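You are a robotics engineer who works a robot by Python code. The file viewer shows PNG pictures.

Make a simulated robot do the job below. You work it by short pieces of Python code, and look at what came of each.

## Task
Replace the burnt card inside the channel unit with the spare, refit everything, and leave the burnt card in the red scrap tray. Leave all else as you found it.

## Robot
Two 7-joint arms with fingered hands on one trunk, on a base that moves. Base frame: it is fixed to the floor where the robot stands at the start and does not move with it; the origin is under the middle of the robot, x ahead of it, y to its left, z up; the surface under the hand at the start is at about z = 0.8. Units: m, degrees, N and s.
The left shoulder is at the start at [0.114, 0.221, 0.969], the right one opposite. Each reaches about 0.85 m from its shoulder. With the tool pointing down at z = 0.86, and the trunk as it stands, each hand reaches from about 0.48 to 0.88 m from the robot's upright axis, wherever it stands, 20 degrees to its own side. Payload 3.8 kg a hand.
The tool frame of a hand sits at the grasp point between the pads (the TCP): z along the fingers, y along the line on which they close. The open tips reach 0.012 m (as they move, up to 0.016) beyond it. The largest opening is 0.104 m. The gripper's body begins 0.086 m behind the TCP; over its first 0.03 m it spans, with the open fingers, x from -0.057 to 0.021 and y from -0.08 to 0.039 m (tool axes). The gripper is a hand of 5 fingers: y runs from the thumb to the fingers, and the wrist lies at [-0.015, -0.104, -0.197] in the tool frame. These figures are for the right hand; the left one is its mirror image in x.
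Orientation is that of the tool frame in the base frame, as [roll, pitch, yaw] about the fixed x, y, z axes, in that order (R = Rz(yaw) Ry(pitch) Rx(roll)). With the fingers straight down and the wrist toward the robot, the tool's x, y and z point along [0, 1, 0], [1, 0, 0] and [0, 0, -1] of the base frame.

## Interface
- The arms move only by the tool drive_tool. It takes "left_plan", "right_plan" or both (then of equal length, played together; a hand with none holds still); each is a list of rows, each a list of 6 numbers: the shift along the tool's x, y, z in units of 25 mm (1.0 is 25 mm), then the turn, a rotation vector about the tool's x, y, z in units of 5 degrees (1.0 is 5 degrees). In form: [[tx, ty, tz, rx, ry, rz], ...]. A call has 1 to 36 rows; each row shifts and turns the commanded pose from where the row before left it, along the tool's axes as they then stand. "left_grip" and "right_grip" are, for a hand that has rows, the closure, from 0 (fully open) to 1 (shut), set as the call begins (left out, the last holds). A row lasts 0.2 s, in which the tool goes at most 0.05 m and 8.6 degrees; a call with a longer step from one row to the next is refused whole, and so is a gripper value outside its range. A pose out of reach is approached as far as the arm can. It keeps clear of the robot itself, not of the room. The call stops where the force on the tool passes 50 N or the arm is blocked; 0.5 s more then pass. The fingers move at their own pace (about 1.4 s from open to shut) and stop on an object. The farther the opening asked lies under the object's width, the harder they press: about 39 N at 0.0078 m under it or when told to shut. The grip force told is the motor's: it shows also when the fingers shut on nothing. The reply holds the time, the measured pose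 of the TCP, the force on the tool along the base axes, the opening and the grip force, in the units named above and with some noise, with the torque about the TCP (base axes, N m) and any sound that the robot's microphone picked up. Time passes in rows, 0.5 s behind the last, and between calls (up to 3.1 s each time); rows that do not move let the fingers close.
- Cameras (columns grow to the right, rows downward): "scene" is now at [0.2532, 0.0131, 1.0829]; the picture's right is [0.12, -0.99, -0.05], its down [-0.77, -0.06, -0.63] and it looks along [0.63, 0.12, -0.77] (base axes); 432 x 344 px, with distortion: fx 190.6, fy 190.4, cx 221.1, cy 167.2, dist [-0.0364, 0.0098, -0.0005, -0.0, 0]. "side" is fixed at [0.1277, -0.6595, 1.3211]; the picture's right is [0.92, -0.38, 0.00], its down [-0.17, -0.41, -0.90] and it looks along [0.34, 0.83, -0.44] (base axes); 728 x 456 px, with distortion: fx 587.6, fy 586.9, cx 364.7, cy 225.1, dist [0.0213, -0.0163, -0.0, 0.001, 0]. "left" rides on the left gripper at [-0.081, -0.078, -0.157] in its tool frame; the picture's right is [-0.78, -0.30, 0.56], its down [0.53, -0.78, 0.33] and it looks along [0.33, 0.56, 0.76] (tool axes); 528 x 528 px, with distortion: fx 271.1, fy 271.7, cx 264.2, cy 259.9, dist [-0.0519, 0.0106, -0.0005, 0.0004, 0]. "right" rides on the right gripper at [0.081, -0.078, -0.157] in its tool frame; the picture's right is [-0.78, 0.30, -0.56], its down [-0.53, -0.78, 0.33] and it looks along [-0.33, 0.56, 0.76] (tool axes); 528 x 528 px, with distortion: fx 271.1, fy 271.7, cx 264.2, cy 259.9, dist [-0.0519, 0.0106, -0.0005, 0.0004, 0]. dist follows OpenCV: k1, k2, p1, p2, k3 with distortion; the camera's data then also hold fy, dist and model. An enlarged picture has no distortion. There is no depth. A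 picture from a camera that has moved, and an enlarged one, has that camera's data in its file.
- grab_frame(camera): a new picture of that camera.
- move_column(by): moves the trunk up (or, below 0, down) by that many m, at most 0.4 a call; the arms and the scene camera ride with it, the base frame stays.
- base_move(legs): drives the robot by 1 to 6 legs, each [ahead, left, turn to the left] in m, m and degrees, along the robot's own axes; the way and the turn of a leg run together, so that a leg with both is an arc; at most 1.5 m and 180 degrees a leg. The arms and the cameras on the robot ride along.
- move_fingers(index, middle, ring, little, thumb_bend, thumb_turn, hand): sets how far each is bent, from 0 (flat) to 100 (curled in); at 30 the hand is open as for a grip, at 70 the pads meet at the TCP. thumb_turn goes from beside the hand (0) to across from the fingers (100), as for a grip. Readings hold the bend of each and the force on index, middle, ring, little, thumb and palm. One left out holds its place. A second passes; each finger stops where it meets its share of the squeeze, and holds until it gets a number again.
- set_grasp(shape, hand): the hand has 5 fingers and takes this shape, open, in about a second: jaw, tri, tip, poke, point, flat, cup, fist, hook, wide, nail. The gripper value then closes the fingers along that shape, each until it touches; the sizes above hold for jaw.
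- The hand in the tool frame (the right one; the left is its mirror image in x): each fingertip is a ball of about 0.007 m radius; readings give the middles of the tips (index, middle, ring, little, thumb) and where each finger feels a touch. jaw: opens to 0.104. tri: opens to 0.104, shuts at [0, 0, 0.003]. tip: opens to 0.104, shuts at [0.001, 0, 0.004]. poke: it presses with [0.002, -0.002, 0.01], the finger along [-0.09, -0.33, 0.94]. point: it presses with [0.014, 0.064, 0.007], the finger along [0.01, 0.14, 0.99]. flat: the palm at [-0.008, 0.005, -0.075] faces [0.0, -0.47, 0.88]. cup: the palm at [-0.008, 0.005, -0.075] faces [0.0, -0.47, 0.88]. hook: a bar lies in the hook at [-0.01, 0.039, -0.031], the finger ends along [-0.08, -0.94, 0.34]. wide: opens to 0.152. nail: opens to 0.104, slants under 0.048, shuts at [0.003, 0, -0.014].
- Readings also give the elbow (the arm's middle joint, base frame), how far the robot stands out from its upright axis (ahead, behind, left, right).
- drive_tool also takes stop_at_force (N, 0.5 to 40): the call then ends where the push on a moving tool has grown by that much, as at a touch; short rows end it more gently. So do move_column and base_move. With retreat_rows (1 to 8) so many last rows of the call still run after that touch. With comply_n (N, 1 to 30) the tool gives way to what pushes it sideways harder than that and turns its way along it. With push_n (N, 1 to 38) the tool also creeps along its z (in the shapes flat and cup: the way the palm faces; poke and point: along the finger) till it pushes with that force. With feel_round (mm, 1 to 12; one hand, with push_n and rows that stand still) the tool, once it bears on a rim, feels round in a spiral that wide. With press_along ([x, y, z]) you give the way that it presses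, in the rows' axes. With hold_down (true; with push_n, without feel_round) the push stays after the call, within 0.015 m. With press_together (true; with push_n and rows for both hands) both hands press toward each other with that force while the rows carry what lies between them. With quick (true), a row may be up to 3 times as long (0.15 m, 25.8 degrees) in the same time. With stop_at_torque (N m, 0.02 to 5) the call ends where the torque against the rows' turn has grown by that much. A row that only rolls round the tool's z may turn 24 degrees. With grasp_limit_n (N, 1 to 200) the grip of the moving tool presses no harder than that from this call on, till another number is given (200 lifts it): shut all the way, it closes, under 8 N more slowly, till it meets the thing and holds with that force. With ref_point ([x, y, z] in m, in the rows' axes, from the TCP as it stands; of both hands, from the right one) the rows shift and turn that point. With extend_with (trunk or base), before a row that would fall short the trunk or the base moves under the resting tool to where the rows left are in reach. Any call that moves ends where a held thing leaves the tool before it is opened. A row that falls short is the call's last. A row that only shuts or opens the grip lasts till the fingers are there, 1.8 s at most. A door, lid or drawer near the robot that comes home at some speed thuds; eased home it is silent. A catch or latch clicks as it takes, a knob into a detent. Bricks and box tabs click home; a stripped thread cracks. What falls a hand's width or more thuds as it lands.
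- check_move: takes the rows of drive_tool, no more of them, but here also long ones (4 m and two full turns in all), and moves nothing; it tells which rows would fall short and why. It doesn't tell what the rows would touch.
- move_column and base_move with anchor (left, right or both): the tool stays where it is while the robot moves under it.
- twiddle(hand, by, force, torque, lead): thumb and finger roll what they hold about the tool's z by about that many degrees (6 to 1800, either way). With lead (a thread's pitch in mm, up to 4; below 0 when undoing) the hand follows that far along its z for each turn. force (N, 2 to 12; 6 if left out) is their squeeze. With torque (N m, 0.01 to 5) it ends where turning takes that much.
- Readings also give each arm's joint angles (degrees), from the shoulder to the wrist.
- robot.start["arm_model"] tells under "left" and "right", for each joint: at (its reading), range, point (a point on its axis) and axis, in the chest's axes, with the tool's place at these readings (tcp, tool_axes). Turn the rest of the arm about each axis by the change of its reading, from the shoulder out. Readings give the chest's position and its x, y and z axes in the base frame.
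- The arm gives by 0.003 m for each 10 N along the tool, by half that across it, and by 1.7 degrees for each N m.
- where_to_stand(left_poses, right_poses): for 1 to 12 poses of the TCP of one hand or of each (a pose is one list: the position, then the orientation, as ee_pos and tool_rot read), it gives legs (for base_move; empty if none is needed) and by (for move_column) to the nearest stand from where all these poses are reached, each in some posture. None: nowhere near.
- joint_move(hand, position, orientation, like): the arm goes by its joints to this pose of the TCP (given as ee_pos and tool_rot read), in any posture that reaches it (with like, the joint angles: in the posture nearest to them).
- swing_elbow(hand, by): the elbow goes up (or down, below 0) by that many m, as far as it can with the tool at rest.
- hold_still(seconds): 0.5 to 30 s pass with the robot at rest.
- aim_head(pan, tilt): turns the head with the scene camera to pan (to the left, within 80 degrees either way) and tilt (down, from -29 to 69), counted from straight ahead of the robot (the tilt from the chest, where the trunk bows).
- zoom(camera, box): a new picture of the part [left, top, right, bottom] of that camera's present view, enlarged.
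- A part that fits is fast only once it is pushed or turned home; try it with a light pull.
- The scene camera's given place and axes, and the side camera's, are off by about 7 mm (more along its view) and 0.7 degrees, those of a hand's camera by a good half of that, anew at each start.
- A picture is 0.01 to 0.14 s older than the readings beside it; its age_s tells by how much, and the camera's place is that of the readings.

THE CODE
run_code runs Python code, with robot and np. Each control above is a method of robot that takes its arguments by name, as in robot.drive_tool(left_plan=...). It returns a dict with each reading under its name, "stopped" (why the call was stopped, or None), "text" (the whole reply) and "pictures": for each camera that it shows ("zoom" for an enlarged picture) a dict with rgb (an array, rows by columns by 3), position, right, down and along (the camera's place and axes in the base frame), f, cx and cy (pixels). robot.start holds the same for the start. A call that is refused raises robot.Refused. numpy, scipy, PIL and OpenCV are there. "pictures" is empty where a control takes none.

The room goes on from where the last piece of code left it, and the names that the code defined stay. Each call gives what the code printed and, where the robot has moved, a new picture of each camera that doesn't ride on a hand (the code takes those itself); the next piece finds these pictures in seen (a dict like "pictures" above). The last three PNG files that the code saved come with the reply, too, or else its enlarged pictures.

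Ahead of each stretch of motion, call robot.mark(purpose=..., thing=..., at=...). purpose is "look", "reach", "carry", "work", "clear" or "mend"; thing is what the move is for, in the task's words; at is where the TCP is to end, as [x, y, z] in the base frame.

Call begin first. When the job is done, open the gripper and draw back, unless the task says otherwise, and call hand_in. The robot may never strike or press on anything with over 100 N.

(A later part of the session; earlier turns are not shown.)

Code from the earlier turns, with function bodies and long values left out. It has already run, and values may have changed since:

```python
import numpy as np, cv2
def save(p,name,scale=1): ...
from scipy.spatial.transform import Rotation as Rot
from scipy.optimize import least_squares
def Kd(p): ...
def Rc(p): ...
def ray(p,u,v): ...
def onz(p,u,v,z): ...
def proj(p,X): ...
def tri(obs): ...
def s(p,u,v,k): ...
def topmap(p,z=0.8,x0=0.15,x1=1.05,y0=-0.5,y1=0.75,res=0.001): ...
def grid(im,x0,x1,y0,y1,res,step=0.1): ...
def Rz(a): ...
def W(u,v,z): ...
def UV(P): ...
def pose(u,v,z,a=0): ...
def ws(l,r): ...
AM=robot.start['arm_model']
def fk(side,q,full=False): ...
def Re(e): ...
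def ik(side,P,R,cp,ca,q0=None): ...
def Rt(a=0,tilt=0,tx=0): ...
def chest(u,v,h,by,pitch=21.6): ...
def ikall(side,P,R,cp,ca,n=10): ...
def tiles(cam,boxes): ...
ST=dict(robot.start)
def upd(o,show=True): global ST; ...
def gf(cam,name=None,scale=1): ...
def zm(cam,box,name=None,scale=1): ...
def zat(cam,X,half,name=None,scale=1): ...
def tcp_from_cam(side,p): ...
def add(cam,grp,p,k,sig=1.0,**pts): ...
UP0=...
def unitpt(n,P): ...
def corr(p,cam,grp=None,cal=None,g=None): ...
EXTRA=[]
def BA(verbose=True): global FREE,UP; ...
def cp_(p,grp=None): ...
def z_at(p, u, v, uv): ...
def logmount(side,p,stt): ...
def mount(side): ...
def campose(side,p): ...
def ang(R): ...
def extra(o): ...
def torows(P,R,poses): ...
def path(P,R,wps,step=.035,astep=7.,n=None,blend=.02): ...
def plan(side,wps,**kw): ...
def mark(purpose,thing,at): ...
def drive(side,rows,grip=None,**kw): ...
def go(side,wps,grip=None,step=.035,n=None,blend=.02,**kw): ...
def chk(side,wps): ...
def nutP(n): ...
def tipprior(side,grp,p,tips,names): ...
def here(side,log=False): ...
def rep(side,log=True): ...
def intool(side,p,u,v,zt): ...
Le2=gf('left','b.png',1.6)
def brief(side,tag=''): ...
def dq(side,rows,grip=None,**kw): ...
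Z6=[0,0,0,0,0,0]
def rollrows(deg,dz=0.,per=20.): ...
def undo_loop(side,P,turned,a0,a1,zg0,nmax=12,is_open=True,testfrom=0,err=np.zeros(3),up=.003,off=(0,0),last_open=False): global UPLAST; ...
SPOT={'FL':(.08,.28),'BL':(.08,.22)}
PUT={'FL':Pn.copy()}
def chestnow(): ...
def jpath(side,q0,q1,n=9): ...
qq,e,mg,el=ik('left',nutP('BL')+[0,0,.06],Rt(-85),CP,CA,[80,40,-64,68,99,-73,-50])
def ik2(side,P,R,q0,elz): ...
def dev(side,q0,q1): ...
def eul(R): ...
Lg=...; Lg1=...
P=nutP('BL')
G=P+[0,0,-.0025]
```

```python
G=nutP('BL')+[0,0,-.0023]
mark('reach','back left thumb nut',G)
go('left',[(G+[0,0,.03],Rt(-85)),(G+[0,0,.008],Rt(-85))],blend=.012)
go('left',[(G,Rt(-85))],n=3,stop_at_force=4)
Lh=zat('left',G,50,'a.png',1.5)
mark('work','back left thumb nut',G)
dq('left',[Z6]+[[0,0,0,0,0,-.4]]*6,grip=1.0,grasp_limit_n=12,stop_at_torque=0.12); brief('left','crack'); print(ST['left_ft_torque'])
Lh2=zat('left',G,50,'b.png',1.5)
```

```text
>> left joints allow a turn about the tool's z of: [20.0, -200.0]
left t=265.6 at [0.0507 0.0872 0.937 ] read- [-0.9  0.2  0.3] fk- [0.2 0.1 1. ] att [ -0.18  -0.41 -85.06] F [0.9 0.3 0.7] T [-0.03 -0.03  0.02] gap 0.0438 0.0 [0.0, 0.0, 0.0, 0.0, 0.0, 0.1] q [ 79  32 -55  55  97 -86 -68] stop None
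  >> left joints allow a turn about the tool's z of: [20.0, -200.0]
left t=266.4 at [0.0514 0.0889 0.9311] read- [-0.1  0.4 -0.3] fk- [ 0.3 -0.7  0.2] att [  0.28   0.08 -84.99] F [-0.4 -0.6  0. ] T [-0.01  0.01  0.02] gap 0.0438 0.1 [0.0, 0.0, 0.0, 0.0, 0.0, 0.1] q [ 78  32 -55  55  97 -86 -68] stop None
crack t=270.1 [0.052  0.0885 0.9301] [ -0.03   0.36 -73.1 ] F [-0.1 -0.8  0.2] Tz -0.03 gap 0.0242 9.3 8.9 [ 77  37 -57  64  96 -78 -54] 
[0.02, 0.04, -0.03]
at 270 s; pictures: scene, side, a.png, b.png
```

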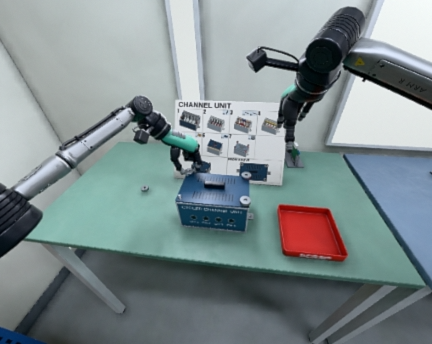

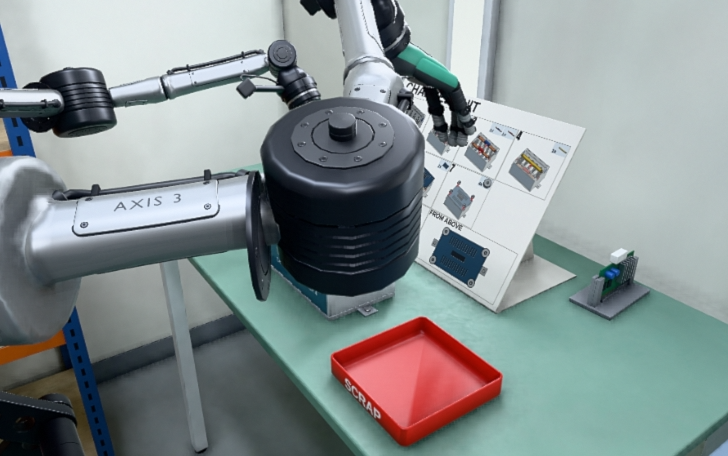

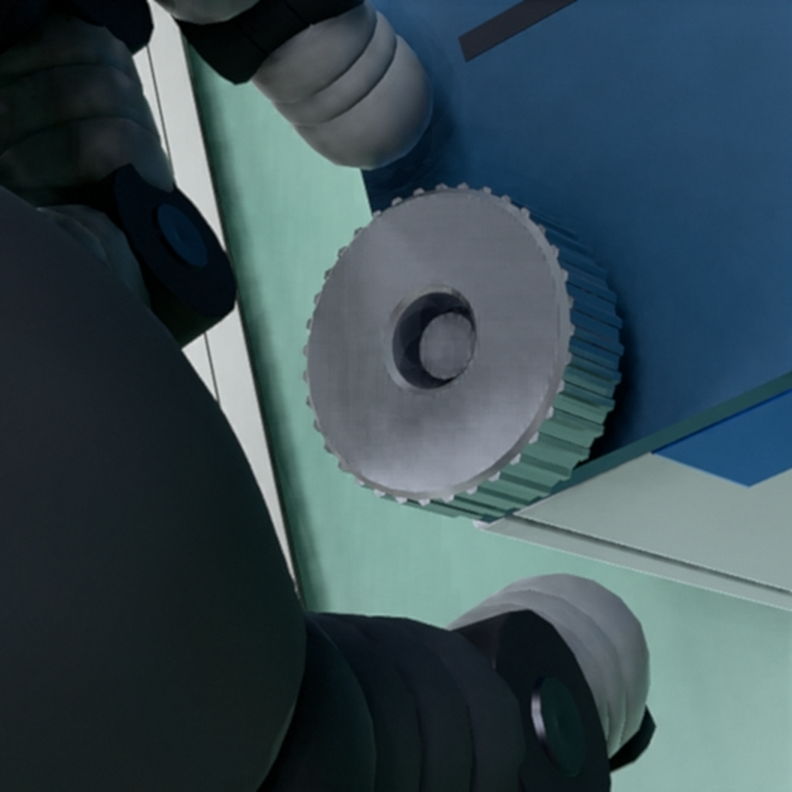

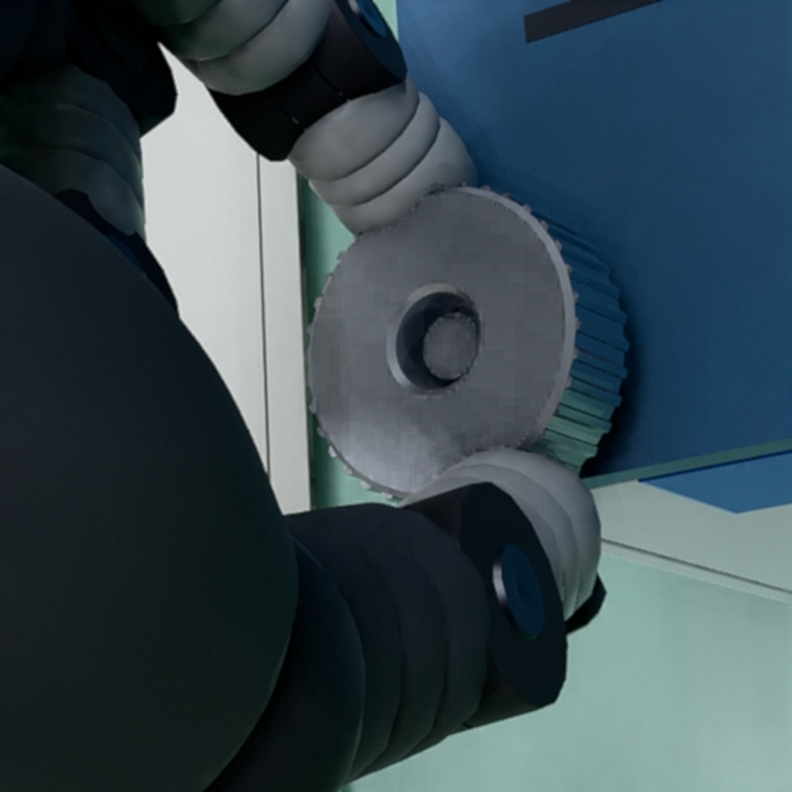

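```python
UPLAST=0.
dq('left',rollrows(98,.0),grip=1.0,grasp_limit_n=9); brief('left','110')
turned,free=undo_loop('left',nutP('BL'),110,-85,25,.9293,nmax=6,is_open=False,testfrom=1500,up=.003)
print(turned,free)
Le=zat('left',nutP('BL'),50,'a.png',1.5); Ce=zat('scene',nutP('BL'),29,'c.png',2)
```

```text
110 t=271.7 [0.0513 0.0894 0.9316] [-0.35 -0.37 24.86] F [-1.8 -0.  -0.2] Tz 0.00 gap 0.0225 6.6 7.9 [ 75  39 -66  93  38 -89  71] 
220 [0.1 0.2 2.2] t=278.0 [0.0518 0.0891 0.9322] [ 0.12 -0.48 25.16] F [-1.2  0.9 -0.3] Tz -0.01 gap 0.0235 8.0 8.8 [ 77  39 -67  93  38 -88  72] 
330 [0.1 0.4 1.8] t=284.7 [0.0512 0.0894 0.9317] [ 0.02 -0.2  24.81] F [-0.9  1.1  1.2] Tz -0.02 gap 0.0205 8.3 8.7 [ 78  39 -68  93  40 -88  72] 
440 [ 0.  -0.3 -0.7] t=290.9 [0.0518 0.0899 0.9293] [-0.3  -0.23 25.2 ] F [ 0.9  2.  -0.3] Tz -0.02 gap 0.0201 9.4 7.7 [ 78  40 -70  93  40 -87  73] 
550 [ 0.8 -0.4 -1.3] t=297.0 [0.0512 0.0891 0.9309] [-0.01 -0.44 25.14] F [-1.   1.  -0.3] Tz -0.04 gap 0.0228 7.8 8.8 [ 81  40 -72  93  41 -87  74] 
660 [ 0.6 -0.2  0. ] t=303.5 [0.0517 0.0889 0.9315] [ 0.21 -0.37 25.1 ] F [-0.6 -0.9  0.5] Tz -0.03 gap 0.0201 8.3 9.2 [ 81  40 -73  93  42 -86  74] 
770 [ 0.1  0.8 -0.8] t=309.4 [0.0515 0.0897 0.9306] [-0.02 -0.35 25.04] F [-2.  -1.   0.7] Tz -0.04 gap 0.0223 7.4 8.6 [ 83  41 -75  93  43 -85  75] 
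770 False
at 309 s; pictures: scene, side, a.png, c.png
```

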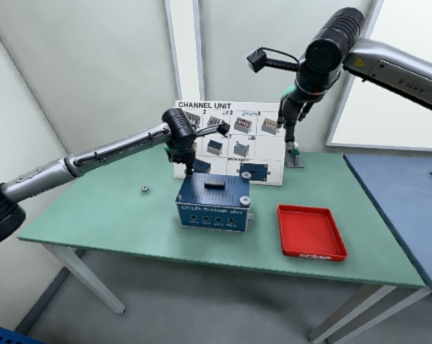

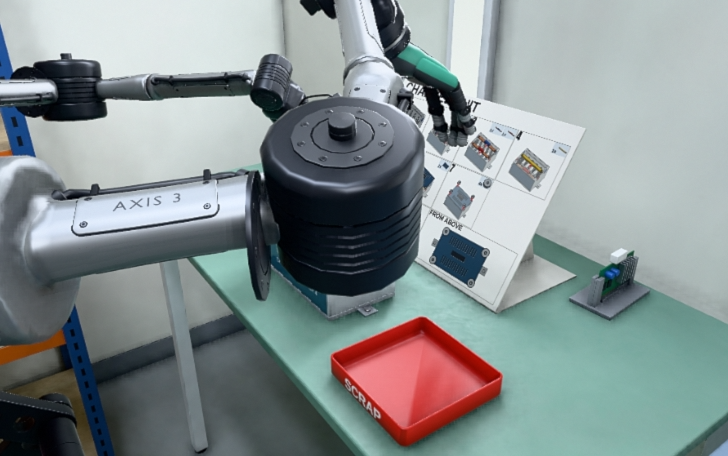

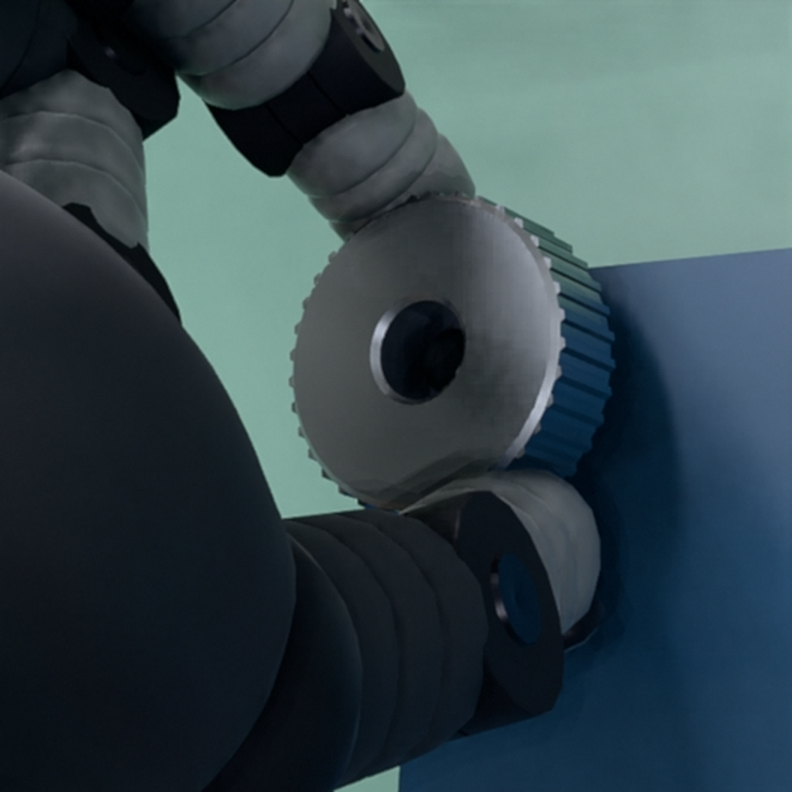

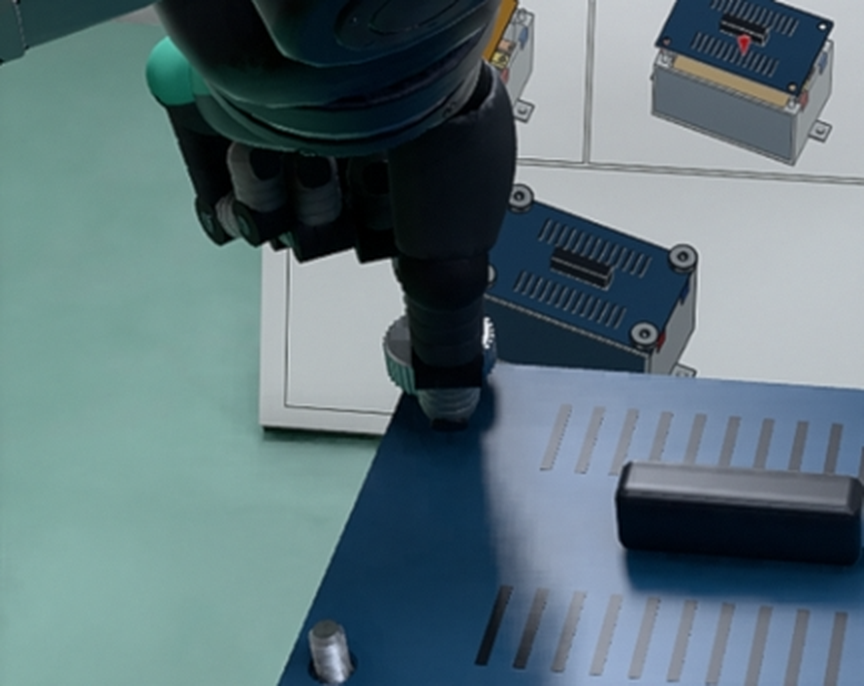

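```python
turned,free=undo_loop('left',nutP('BL'),turned,-85,25,.9293,nmax=10,is_open=False,testfrom=1500,up=.003)
print(turned,free)
Le=zat('left',nutP('BL'),50,'a.png',1.5); Ce=zat('scene',nutP('BL'),29,'c.png',2)
```

```text
880 [-0.5 -1.   0.3] t=315.5 [0.0507 0.088  0.9314] [ 0.08 -0.42 25.31] F [-1.1 -0.3  0.6] Tz -0.05 gap 0.0228 7.5 8.4 [ 84  41 -77  93  44 -85  76] 
990 [0.9 2.  0.1] t=321.8 [0.0513 0.0885 0.9309] [ 0.15 -0.15 24.99] F [ 1.1 -2.1  0.6] Tz -0.03 gap 0.0198 8.4 9.4 [ 85  41 -78  93  45 -84  76] 
1100 [-0.  -0.3 -1.7] t=327.9 [0.0509 0.0886 0.9307] [-0.07 -0.65 24.92] F [-1.   0.6  0.1] Tz -0.01 gap 0.0228 7.2 8.0 [ 87  41 -81  93  46 -83  77] 
1210 [-0.6  1.1 -0.8] t=334.2 [0.0513 0.0884 0.9315] [-0.09 -0.38 25.08] F [ 3.2 -0.4  0.7] Tz -0.02 gap 0.0208 9.8 7.2 [ 89  41 -83  93  47 -83  78] 
1320 [-0.4 -1.  -1. ] t=340.2 [0.052  0.0886 0.9315] [-0.12 -0.41 25.1 ] F [1.6 0.9 1. ] Tz -0.04 gap 0.0216 9.1 7.4 [ 89  41 -84  93  47 -82  78] 
1430 [ 1.2 -0.4  0.2] t=346.2 [0.0519 0.0887 0.9336] [-0.05 -0.39 24.92] F [2.4 0.5 0.4] Tz -0.06 gap 0.0193 8.9 7.3 [ 92  42 -87  93  49 -81  79] 
1540 [-0.5 -0.5 -0.4] t=352.8 [0.0513 0.0888 0.9357] [ 0.19 -0.47 25.06] F [-1.   0.1 -0.6] Tz -0.02 gap 0.0206 7.8 7.8 [ 93  42 -88  93  50 -81  80] 
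1540 True
at 353 s; pictures: scene, side, a.png, c.png
```

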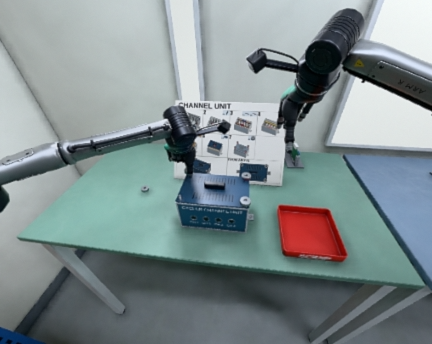

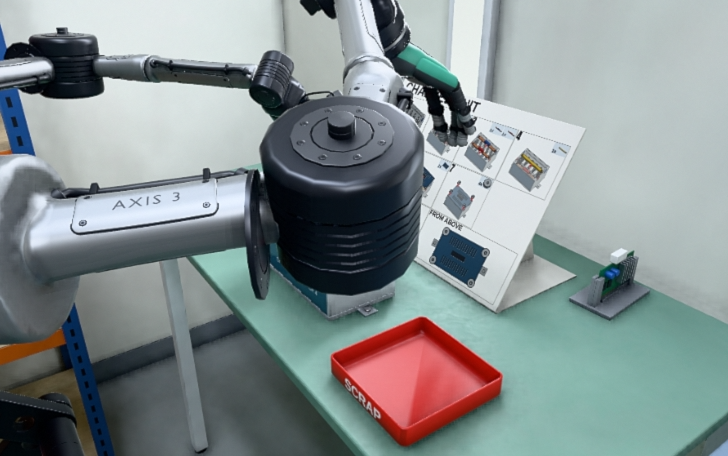

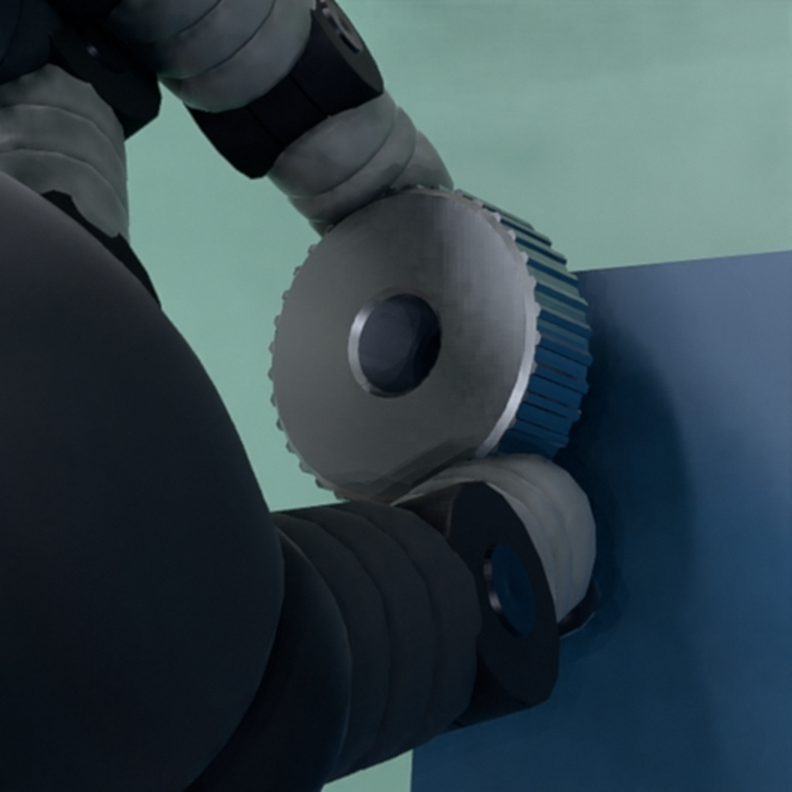

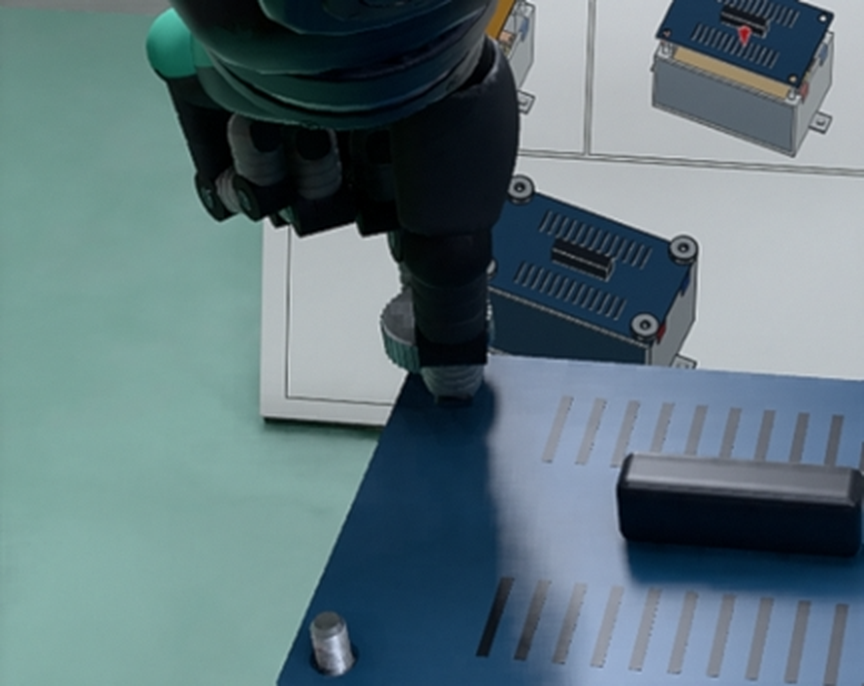

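```python
def liftnut(side):
    dq(side,[[0,0,-.08,0,0,0]]*3+[[0,0,-.16,0,0,0]]*2,stop_at_force=3); Pn,Rn,F,T=brief(side,'lift')
    return ST['stopped'] is None and ST[side+'_finger_gap']>.017
def setnut(side,n,wps):
    go(side,wps,blend=.03)
    dq(side,[[0,0,.16,0,0,0]]+[[0,0,.08,0,0,0]]*6,stop_at_force=2.5); Pn,Rn,F,T=brief(side,'touch'); PUT[n]=Pn.copy()
u,v=SPOT['BL']; mark('carry','back left thumb nut',W(u,v,.813))
if liftnut('left'):
    Le=zat('left',here('left')[0],50,'a.png',1.5)
    setnut('left','BL',[(W(.052,.095,.968),Rt(24)),(W(u-.005,v-.02,.96),Rt(8)),(W(u,v,.90),Rt(0)),(W(u,v,.823),Rt(0))])
    Le=zat('left',here('left')[0],50,'b.png',1.5)
```

```text
lift t=354.2 [0.052  0.0894 0.9496] [ 0.21 -0.45 25.06] F [ 0.5 -0.8 -0.6] Tz -0.01 gap 0.0209 7.8 7.7 [ 94  42 -87  93  51 -82  79] 
  >> left_touch: [[0.0009, 0.0132, 0.0043], -, -, -, [-0.0008, -0.0136, 0.0024]] | left joints allow a turn about the tool's z of: [70.0, -100.0]
left t=356.7 at [0.0784 0.2197 0.8224] read- [-0.2  0.2 -0.1] fk- [-0.9  0.2  0.7] att [-0.07  0.22  0.17] F [-0.2 -0.4 -0.6] T [-0.02  0.    0.02] gap 0.0229 9.1 [8.0, 0.0, 0.1, 0.0, 8.1, 0.0] q [ 82  54 -87  79  62 -46  36] stop None
  >> stopped in row 7 (left hand): the force on the tool changed by as much as was asked; the commanded pose now lies on the row's line, as far along as the tool got
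touch t=358.6 [0.0789 0.2193 0.8127] [-0.03  0.24  0.16] F [ 0.7 -1.2 -1. ] Tz 0.02 gap 0.023 8.1 8.2 [ 80  54 -87  78  61 -44  36] stopped in row 7 (left hand): the force on the tool changed by as much as was asked; the commanded pose now lies on the row's line, as far along as the tool got
at 359 s; pictures: scene, side, a.png, b.png
```

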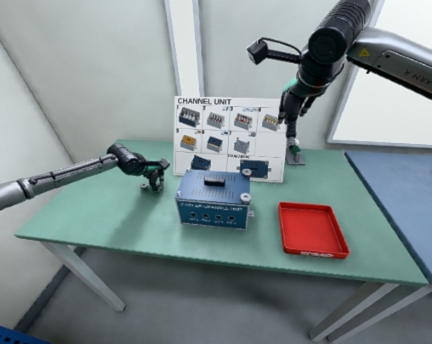

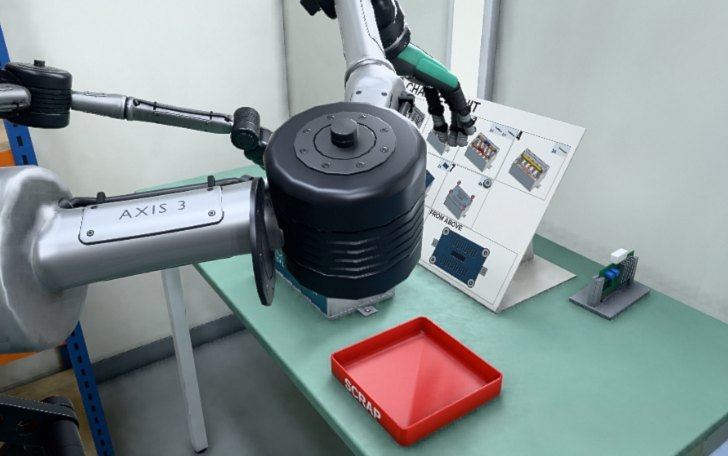

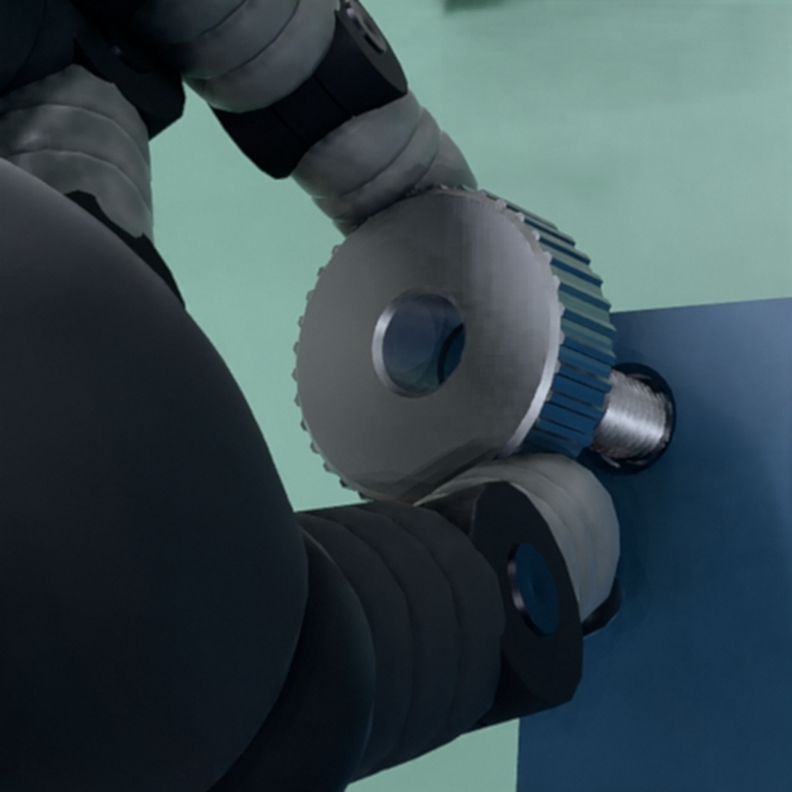

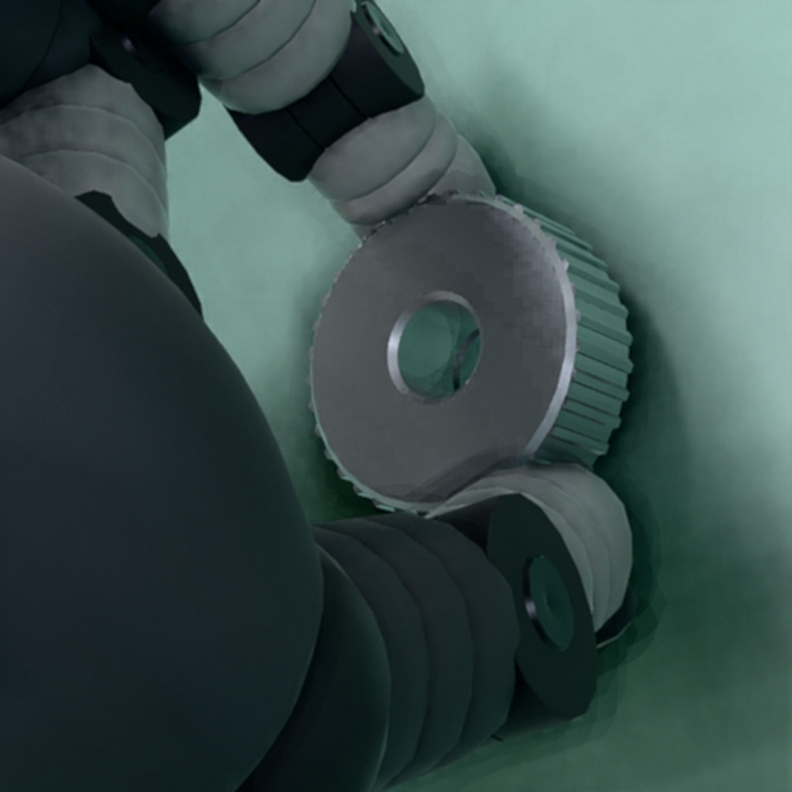

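```python
mark('clear','back left thumb nut',W(.04,.24,.99))
Pn,Rn=here('left')
drive('left',[Z6]+torows(Pn,Rn,path(Pn,Rn,[(Pn+[0,0,.05],Rn),(W(.03,.24,.99),Rt(0))])),grip=0.58)
print(ST['right_joint angles'],UV(ST['right_ee_pos']))
for n in('FR','BR'):
  for elz in (1.08,1.16):
    q1,e=ik2('right',nutP(n)+[0,0,.09],Rt(-10),[85,41,-80,105,45,-85,80],elz); print(n,elz,np.round(q1),round(e,1),dev('right',ST['right_joint angles'],q1))
jpath('right',ST['right_joint angles'],q1)
CP,CA=chestnow()
for n in ('FR','BR'):
  for a in (-25,0,40,85):
    qq,e,mg,el=ik('right',nutP(n),Rt(a),CP,CA,[85,41,-80,105,45,-85,40]); print(n,a,np.round(qq),round(e,1),round(mg),np.round(UV(el),2))
```

```text
>> left joints allow a turn about the tool's z of: [100.0, -140.0]
left t=361.7 at [0.0285 0.24   0.9895] read- [0.1 0.3 0.3] fk- [-0.2  1.7  0.6] att [-0.43 -0.09 -0.24] F [ 0.4  1.3 -0.2] T [-0.01  0.01  0.01] gap 0.0448 0.2 [0.0, 0.1, 0.0, 0.0, 0.0, 0.0] q [ 93  68 -78  96  72 -64  30] stop None
[100.9, 31.4, -73.3, 92.1, -118.6, 88.7, -123.2] [ 0.0298 -0.171   1.0796]
FR 1.08 [  81.   16.  -61.  103.   38. -111.   74.] 0.0 (np.float64(0.348), np.float64(1.022), np.float64(0.94))
FR 1.16 [ 99.  22. -80. 103.  56. -99.  86.] 0.0 (np.float64(0.332), np.float64(1.022), np.float64(0.87))
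BR 1.08 [  81.    7.  -54.   78.   28. -101.   58.] 0.0 (np.float64(0.35), np.float64(1.022), np.float64(0.97))
BR 1.16 [ 99.  14. -80.  78.  53. -89.  71.] 0.0 (np.float64(0.321), np.float64(1.022), np.float64(0.87))
    [ 0.029 -0.17   1.08 ] elbow [-0.25 -0.45  1.17] z-axis [ 0.  0. -1.]
    [-0.003 -0.038  1.106] elbow [-0.24 -0.44  1.17] z-axis [-0.18  0.63 -0.75]
    [-0.025  0.046  1.19 ] elbow [-0.24 -0.43  1.17] z-axis [-0.24  0.96 -0.1 ]
    [-0.002  0.065  1.283] elbow [-0.23 -0.42  1.17] z-axis [0.04 0.84 0.53]
    [0.062 0.034 1.326] elbow [-0.23 -0.41  1.17] z-axis [0.57 0.43 0.7 ]
    [ 0.129 -0.013  1.295] elbow [-0.23 -0.39  1.17] z-axis [0.95 0.02 0.3 ]
    [ 0.158 -0.053  1.206] elbow [-0.23 -0.38  1.16] z-axis [ 0.92 -0.17 -0.36]
    [ 0.129 -0.075  1.102] elbow [-0.22 -0.37  1.16] z-axis [ 0.51 -0.13 -0.85]
    [ 0.051 -0.088  1.022] elbow [-0.22 -0.36  1.16] z-axis [-0. -0. -1.]
FR -25 [  95.   18.  -90.  100.   51. -100.  104.] 0.0 15 [-0.22 -0.38  1.13]
FR 0 [ 92.  26. -87. 107.  48. -86.  81.] 0.0 29 [-0.24 -0.42  1.12]
FR 40 [ 80.  34. -73. 106.  59. -68.  31.] 0.0 38 [-0.26 -0.46  1.08]
FR 85 [ 81.  31. -71.  89.  94. -68. -32.] 0.0 47 [-0.25 -0.44  1.08]
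BR -25 [ 90.  10. -83.  74.  44. -92.  87.] 0.0 23 [-0.22 -0.34  1.12]
BR 0 [ 93.  19. -87.  82.  52. -75.  68.] 0.0 40 [-0.23 -0.38  1.13]
BR 40 [ 84.  24. -73.  79.  66. -62.  14.] 0.0 47 [-0.24 -0.41  1.09]
BR 85 [ 86.  14. -69.  52.  98. -73. -52.] 0.0 37 [-0.23 -0.36  1.1 ]
at 362 s; pictures: scene, side
```

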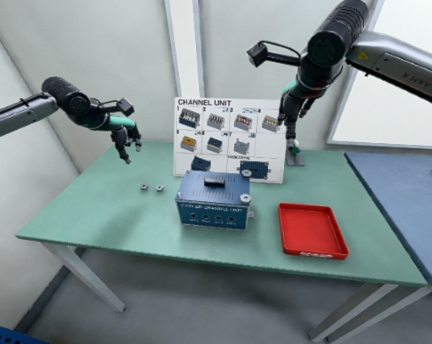

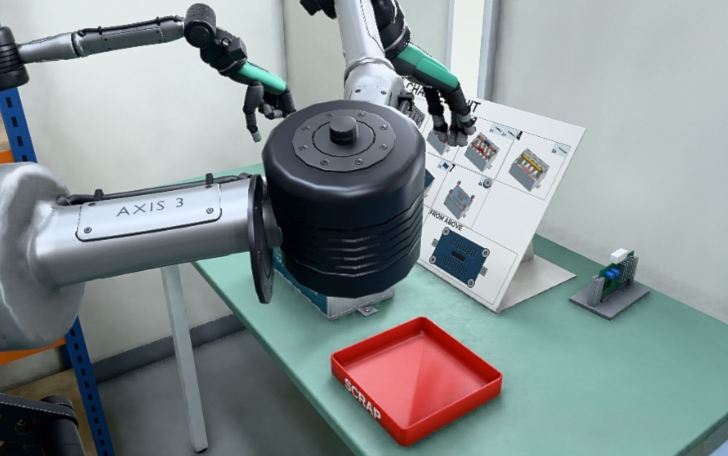

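```python
for n in ('FR','BR'):
  for a in (-60,-40,0,40,55):
    qq,e,mg,el=ik('right',nutP(n),Rt(a),CP,CA,ST['right_joint angles']); print(n,a,np.round(qq),round(e,1),round(mg),np.round(UV(el),2))
for n in ('FR','BR'):
    G=nutP(n)+[0,0,-.0025]
    chk('right',[(G+[0,0,.04],Rt(-45)),(G,Rt(-45)),(G,Rt(0)),(G,Rt(30)),(G,Rt(45)),(G,Rt(55))])
for P,a in((W(.11,-.27,.813),0),(W(.11,-.33,.813),0),(W(.11,-.33,.813),20),(W(.11,-.33,.90),30),(W(.11,-.33,.813),-20)):
    qq,e,mg,el=ik('right',P,Rt(a),CP,CA,ST['right_joint angles']); print(UV(P),a,np.round(qq),round(e,1),round(mg),np.round(UV(el),2))
```

```text
FR -60 [ 118.    0. -116.   82.  -91.   95.  -43.] 0.0 20 [-0.23 -0.29  1.24]
FR -40 [ 113.    9. -109.   93. -107.   93.  -56.] 0.0 22 [-0.23 -0.34  1.22]
FR 0 [ 109.   25. -105.  107. -121.   75.  -90.] 0.0 37 [-0.24 -0.42  1.2 ]
FR 40 [ 104.   35. -100.  106. -110.   52. -140.] 0.0 32 [-0.26 -0.46  1.17]
FR 55 [ 103.   36. -100.  102.  -96.   46. -165.] 0.0 7 [-0.26 -0.47  1.17]
BR -60 [ 105.   -8. -109.   49. -105.   96.  -65.] 0.0 15 [-0.23 -0.25  1.18]
BR -40 [ 107.    2. -108.   65. -110.   87.  -74.] 0.0 25 [-0.22 -0.3   1.19]
BR 0 [ 105.   18. -102.   82. -118.   67. -106.] 0.0 41 [-0.23 -0.38  1.18]
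BR 40 [ 102.   25.  -99.   79.  -97.   48. -161.] 0.0 11 [-0.23 -0.41  1.16]
BR 55 [ 105.   26. -104.   82.  -90.   43. -172.] 32.8 0 [-0.24 -0.42  1.18]
every row is in reach
right fingertips at the last pose, as now bent (base frame): [[0.378, 0.103, 0.926], [0.394, 0.097, 0.925], [0.409, 0.09, 0.929], [0.422, 0.082, 0.948], [0.338, -0.007, 0.927]]
right hand would fall short: row 6 (row 6: joint 7 at its end (1 is at the shoulder); short by 0.0 m and 8.0 degrees; another posture of the arm reaches the last pose; with extend_with the robot looks for a place from which the rows are in reach)
right fingertips at the last pose, as now bent (base frame): [[0.478, 0.124, 0.927], [0.494, 0.118, 0.926], [0.51, 0.112, 0.93], [0.523, 0.104, 0.949], [0.438, 0.014, 0.927]]
[ 0.11  -0.27   0.813] 0 [  82.   35.  -89.   72. -128.   51. -129.] 0.0 36 [-0.26 -0.46  1.08]
[ 0.11  -0.33   0.813] 0 [  81.   41.  -88.   72. -124.   48. -136.] 0.0 36 [-0.28 -0.49  1.08]
[ 0.11  -0.33   0.813] 20 [  89.   42. -100.   67.  -96.   36. -170.] 0.0 2 [-0.28 -0.49  1.11]
[ 0.11 -0.33  0.9 ] 30 [ 104.   46. -109.   78.  -90.   39. -172.] 30.4 0 [-0.29 -0.51  1.17]
[ 0.11  -0.33   0.813] -20 [  87.   37.  -96.   72. -131.   58. -109.] 0.0 33 [-0.27 -0.47  1.1 ]
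at 362 s; pictures: scene, side
```

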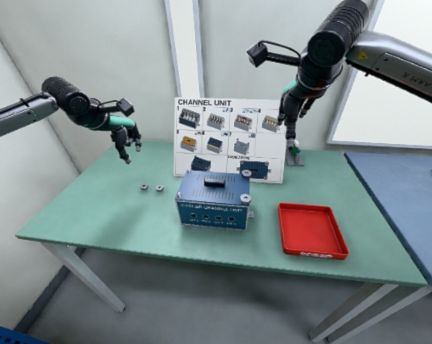

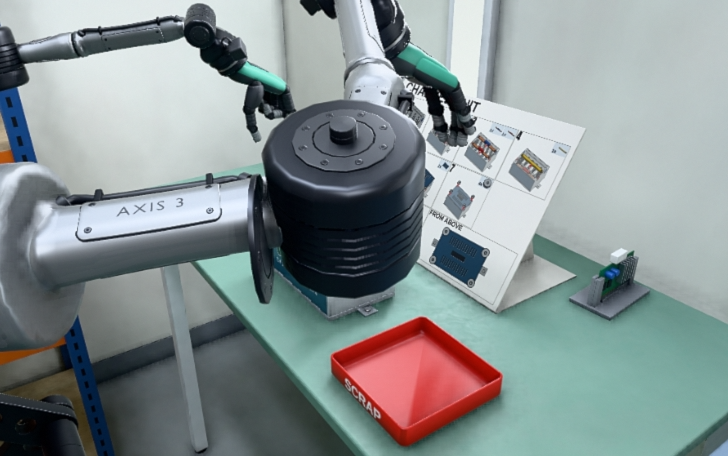

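```python
P=nutP('FR'); mark('reach','front right thumb nut',P+[0,0,-.003])
o=upd(robot.set_grasp(shape='tip',hand='right'),False); extra(o)
go('right',[(P+[0,0,.07],Rt(-50)),(P+[0,0,.03],Rt(-55))],grip=0.58)
print(ST['right_fingertips'])
Rb=gf('right','a.png',1.5); Rb1=zat('right',W(-.03,-.06,.93),110,'b.png',1.8); Cb2=zat('scene',P+[0,0,.015],29,'c.png',2)
```

```text
>> right joints allow a turn about the tool's z of: [90.0, -110.0]
right t=365.1 at [-0.0506 -0.0882  0.9618] read- [-0.1 -0.2 -0. ] fk- [-1.  -0.2  0.8] att [ -0.13  -0.05 -55.02] F [ 0.6  0.9 -0.2] T [-0.03  0.03 -0.02] gap 0.0431 0.1 [0.1, 0.0, 0.1, 0.1, 0.1, 0.1] q [ 108    7  -99   86 -107  108  -50] stop None
[[-0.0005, 0.0277, 0.004], [-0.0099, -0.0038, -0.0464], [-0.0255, -0.0079, -0.0553], [-0.0355, -0.0086, -0.0619], [-0.0002, -0.0295, 0.0026]]
at 365 s; pictures: scene, side, a.png, b.png, c.png
```

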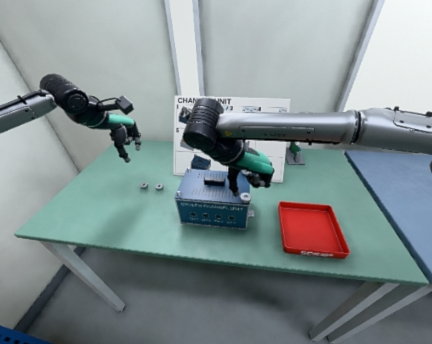

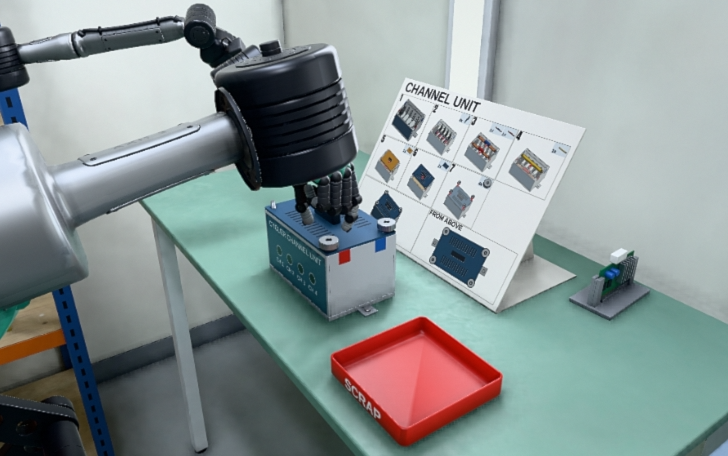

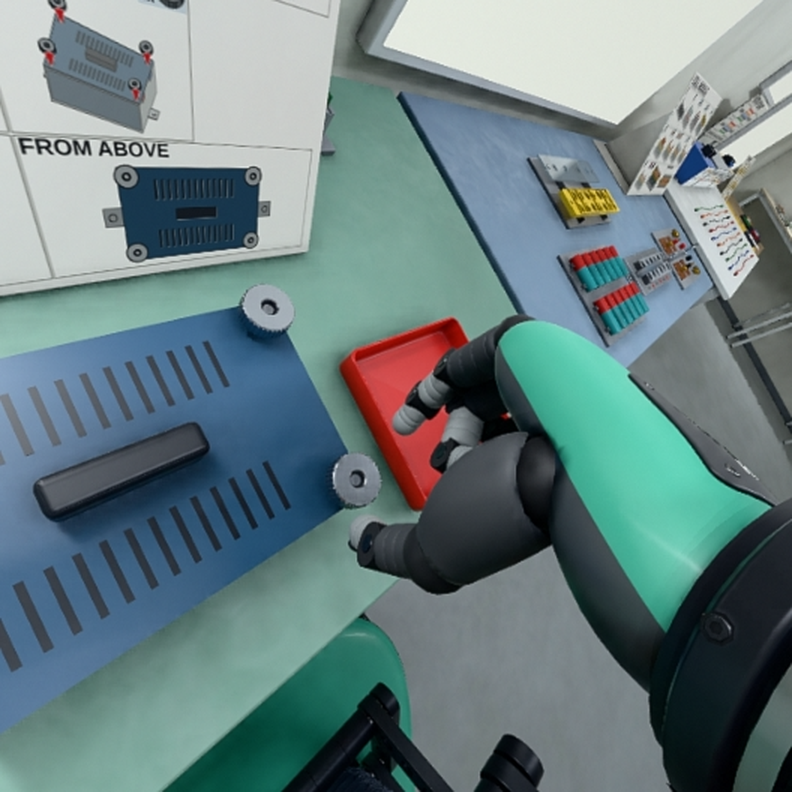

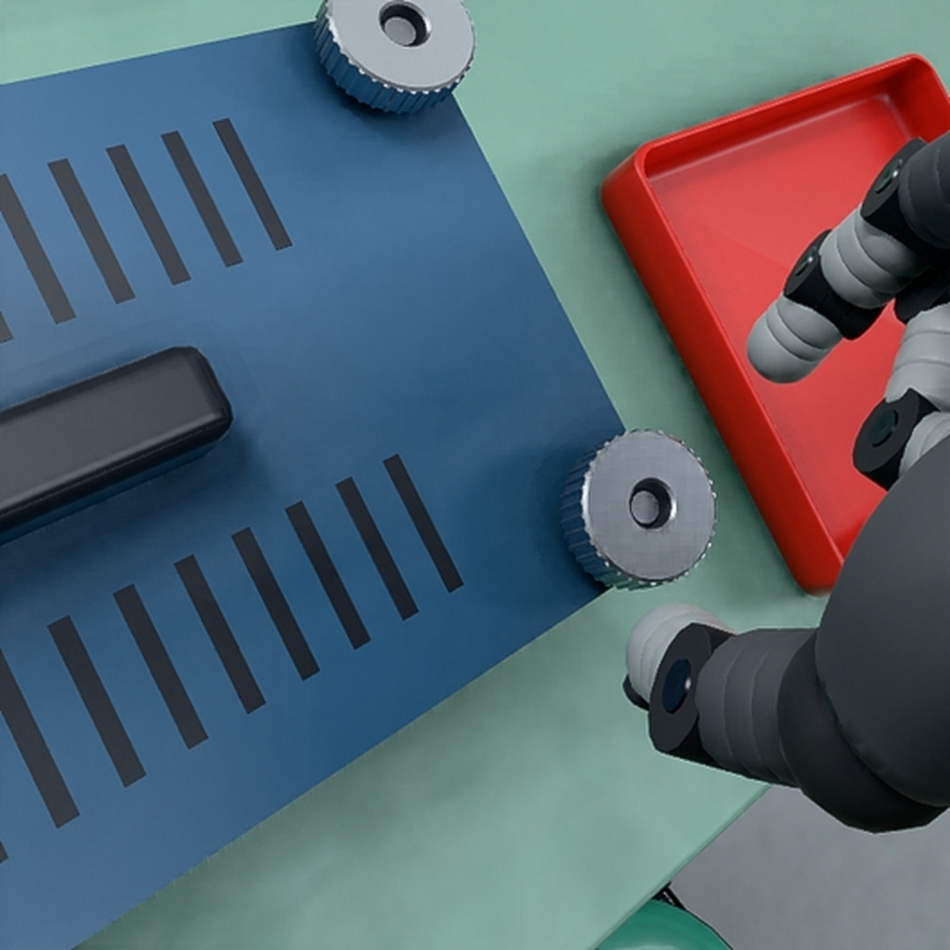

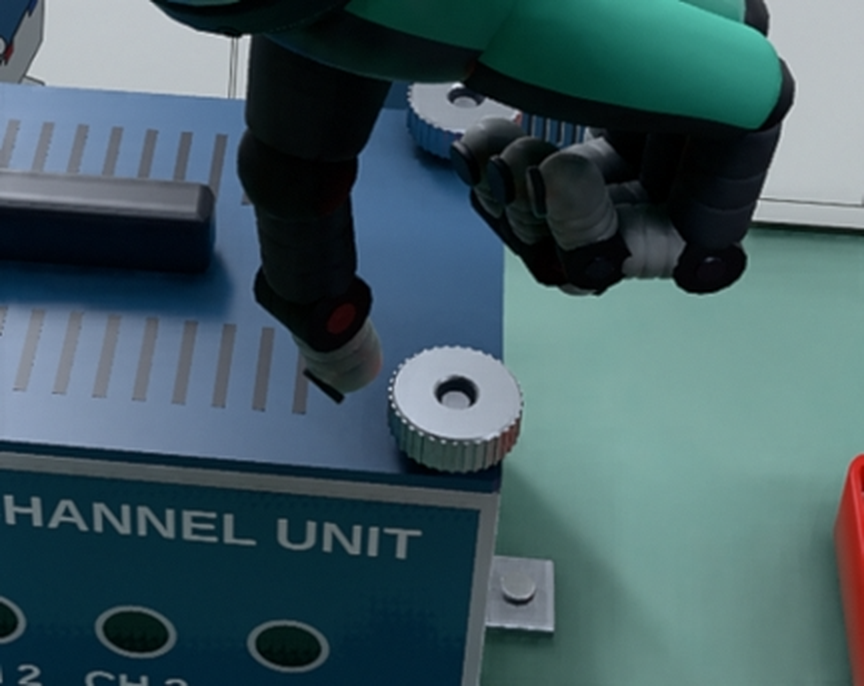

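```python
add('right','Rb',Rb1,1.8,nFR=(652,503),nBR=(404,25),sBRf=(222,121),sBRn=(285,248),sFRf=(391,457),sFRn=(456,590))
add('right','Rb',Rb,1.5,.8,shBR=(308,251))
add('right','Rb',Rb1,1.8,2,Rb_i=(784,347),Rb_t=(670,647))
add('scene','Cb2',Cb2,2,nFR=(457,392),tabR=(518,585),ch4=(288,645),ch3=(135,631),sFRn=(299,413))
Pm,Rm=here('right'); INIT={'Rb_i':Pm+Rm@[0,.0288,.004],'Rb_t':Pm+Rm@[-.0003,-.0293,.003]}
EXTRA.append(lambda P,cal,G,F,I=dict(INIT): np.concatenate([(F[n]-I[n])/.001 for n in I]))
_tri=tri
def tri(obs):
    if len(obs)==1:
        o,r=ray(*obs[0]); return o+.2*r,[0]
    return _tri(obs)
print([np.round(proj(corr(Rb1,'right'),x)[0]*1.8) for x in INIT.values()],proj(corr(Rb1,'right'),nutP('FR'))*1.8)
UP0.update(UP); BA(); U0=np.array([UP['x'],UP['y'],0]); YAW=UP['yaw']
G=nutP('FR')+[0,0,-.0025]
go('right',[(G+[0,0,.006],Rt(-55))])
go('right',[(G,Rt(-55))],n=3,stop_at_force=4)
Rh=zat('right',G,50,'a.png',1.5)
```

```text
[array([784., 335.]), array([681., 640.])] [[661.1977 500.9918]]
{'x': (np.float64(0.3933), np.float64(0.0004)), 'y': (np.float64(0.1446), np.float64(0.0004)), 'yaw': (np.float64(12.0817), np.float64(0.1223)), 'a': (np.float64(0.0512), np.float64(0.0001)), 'b': (np.float64(0.0884), np.float64(0.0002)), 'zn': (np.float64(0.9319), np.float64(0.0005)), 'zl': (np.float64(0.917), np.float64(0.0004)), 's1': (np.float64(0.0212), np.float64(0.0001)), 's2': (np.float64(0.0471), np.float64(0.0001)), 'sv': (np.float64(0.0543), np.float64(0.0001)), 'lu': (np.float64(-0.0), np.float64(0.0001)), 'lv': (np.float64(0.0), np.float64(0.0001)), 'lyaw': (np.float64(0.0027), np.float64(0.0673)), 'tv': (np.float64(0.1116), np.float64(0.0003)), 'tz': (np.float64(0.8073), np.float64(0.0009)), 'chu': (np.float64(-0.0628), np.float64(0.0003)), 'chz': (np.float64(0.8545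), np.float64(0.0006)), 'chv': (np.float64(0.036), np.float64(0.0002))}
left [-2.8  3.3 -0.7] [-0.26 -0.69 -0.12] +- [0.7 0.7 0.8]
right [ 1.7 -0.6  1.7] [ 0.19 -0.   -0.26] +- [0.9 0.9 0.8]
scene [-10.9  -4.7  12. ] [-0.61  0.71  0.28] +- [1.  1.  0.9]
side [-0.6  0.3  0.4] [ 0.09 -0.07  0.58] +- [2.7 2.7 2.3]
C0 [ 0.4 -0.  -0.3] [-0.01  0.   -0.02]
Ca [-0.2 -0.   0.1] [-0.01 -0.   -0.  ]
Cb [-0.2  0.2  0. ] [0.02 0.01 0.01]
Cb2 [-0.1 -0.   0. ] [-0.01  0.01 -0.  ]
L0 [ 0.6  1.  -0.1] [ 0.07 -0.03  0.03]
La [-0.  -0.2 -0.5] [-0.02  0.07  0.02]
Lb [0.1 0.1 0.6] [-0.01 -0.05  0.01]
Le [ 0.1 -0.5 -0.1] [-0.02 -0.   -0.  ]
Lg [-0.4  0.   0.2] [-0.   -0.02 -0.02]
R0 [-0.3  0.1 -0.4] [-0.01  0.04  0.01]
Ra [0.  0.  0.1] [-0.   -0.01  0.03]
Rb [ 0.1 -0.4  0.3] [-0.02 -0.03 -0.01]
rms 0.561981830400025 [('S', 'shTR', array([2.2, 3.2])), ('Lg', 'shTR', array([-1.3, -3.1])), ('Le', 'sFLf', array([ 2.6, -0.1]))]
  >> right joints allow a turn about the tool's z of: [240.0, -110.0]
right t=366.4 at [-0.0517 -0.0878  0.9348] read- [-0.2 -0.4 -0.2] fk- [ 1.3  0.2 -0. ] att [ -0.11  -0.06 -55.11] F [0.4 0.1 1.3] T [-0.02  0.    0.02] gap 0.0434 0.1 [0.0, 0.0, 0.0, 0.0, 0.1, 0.0] q [ 108    6 -104   85 -106  104  -48] stop None
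  >> right joints allow a turn about the tool's z of: [240.0, -110.0]
right t=367.4 at [-0.0515 -0.089   0.9288] read- [ 0.4  0.6 -0.3] fk- [1.7 0.6 0.5] att [  0.47   0.27 -55.12] F [ 0.4 -0.6 -0.3] T [-0.01 -0.03  0.02] gap 0.0434 0.0 [0.0, 0.1, 0.0, 0.1, 0.0, 0.0] q [ 107    6 -104   86 -107  103  -47] stop None
at 367 s; pictures: scene, side, a.png
```

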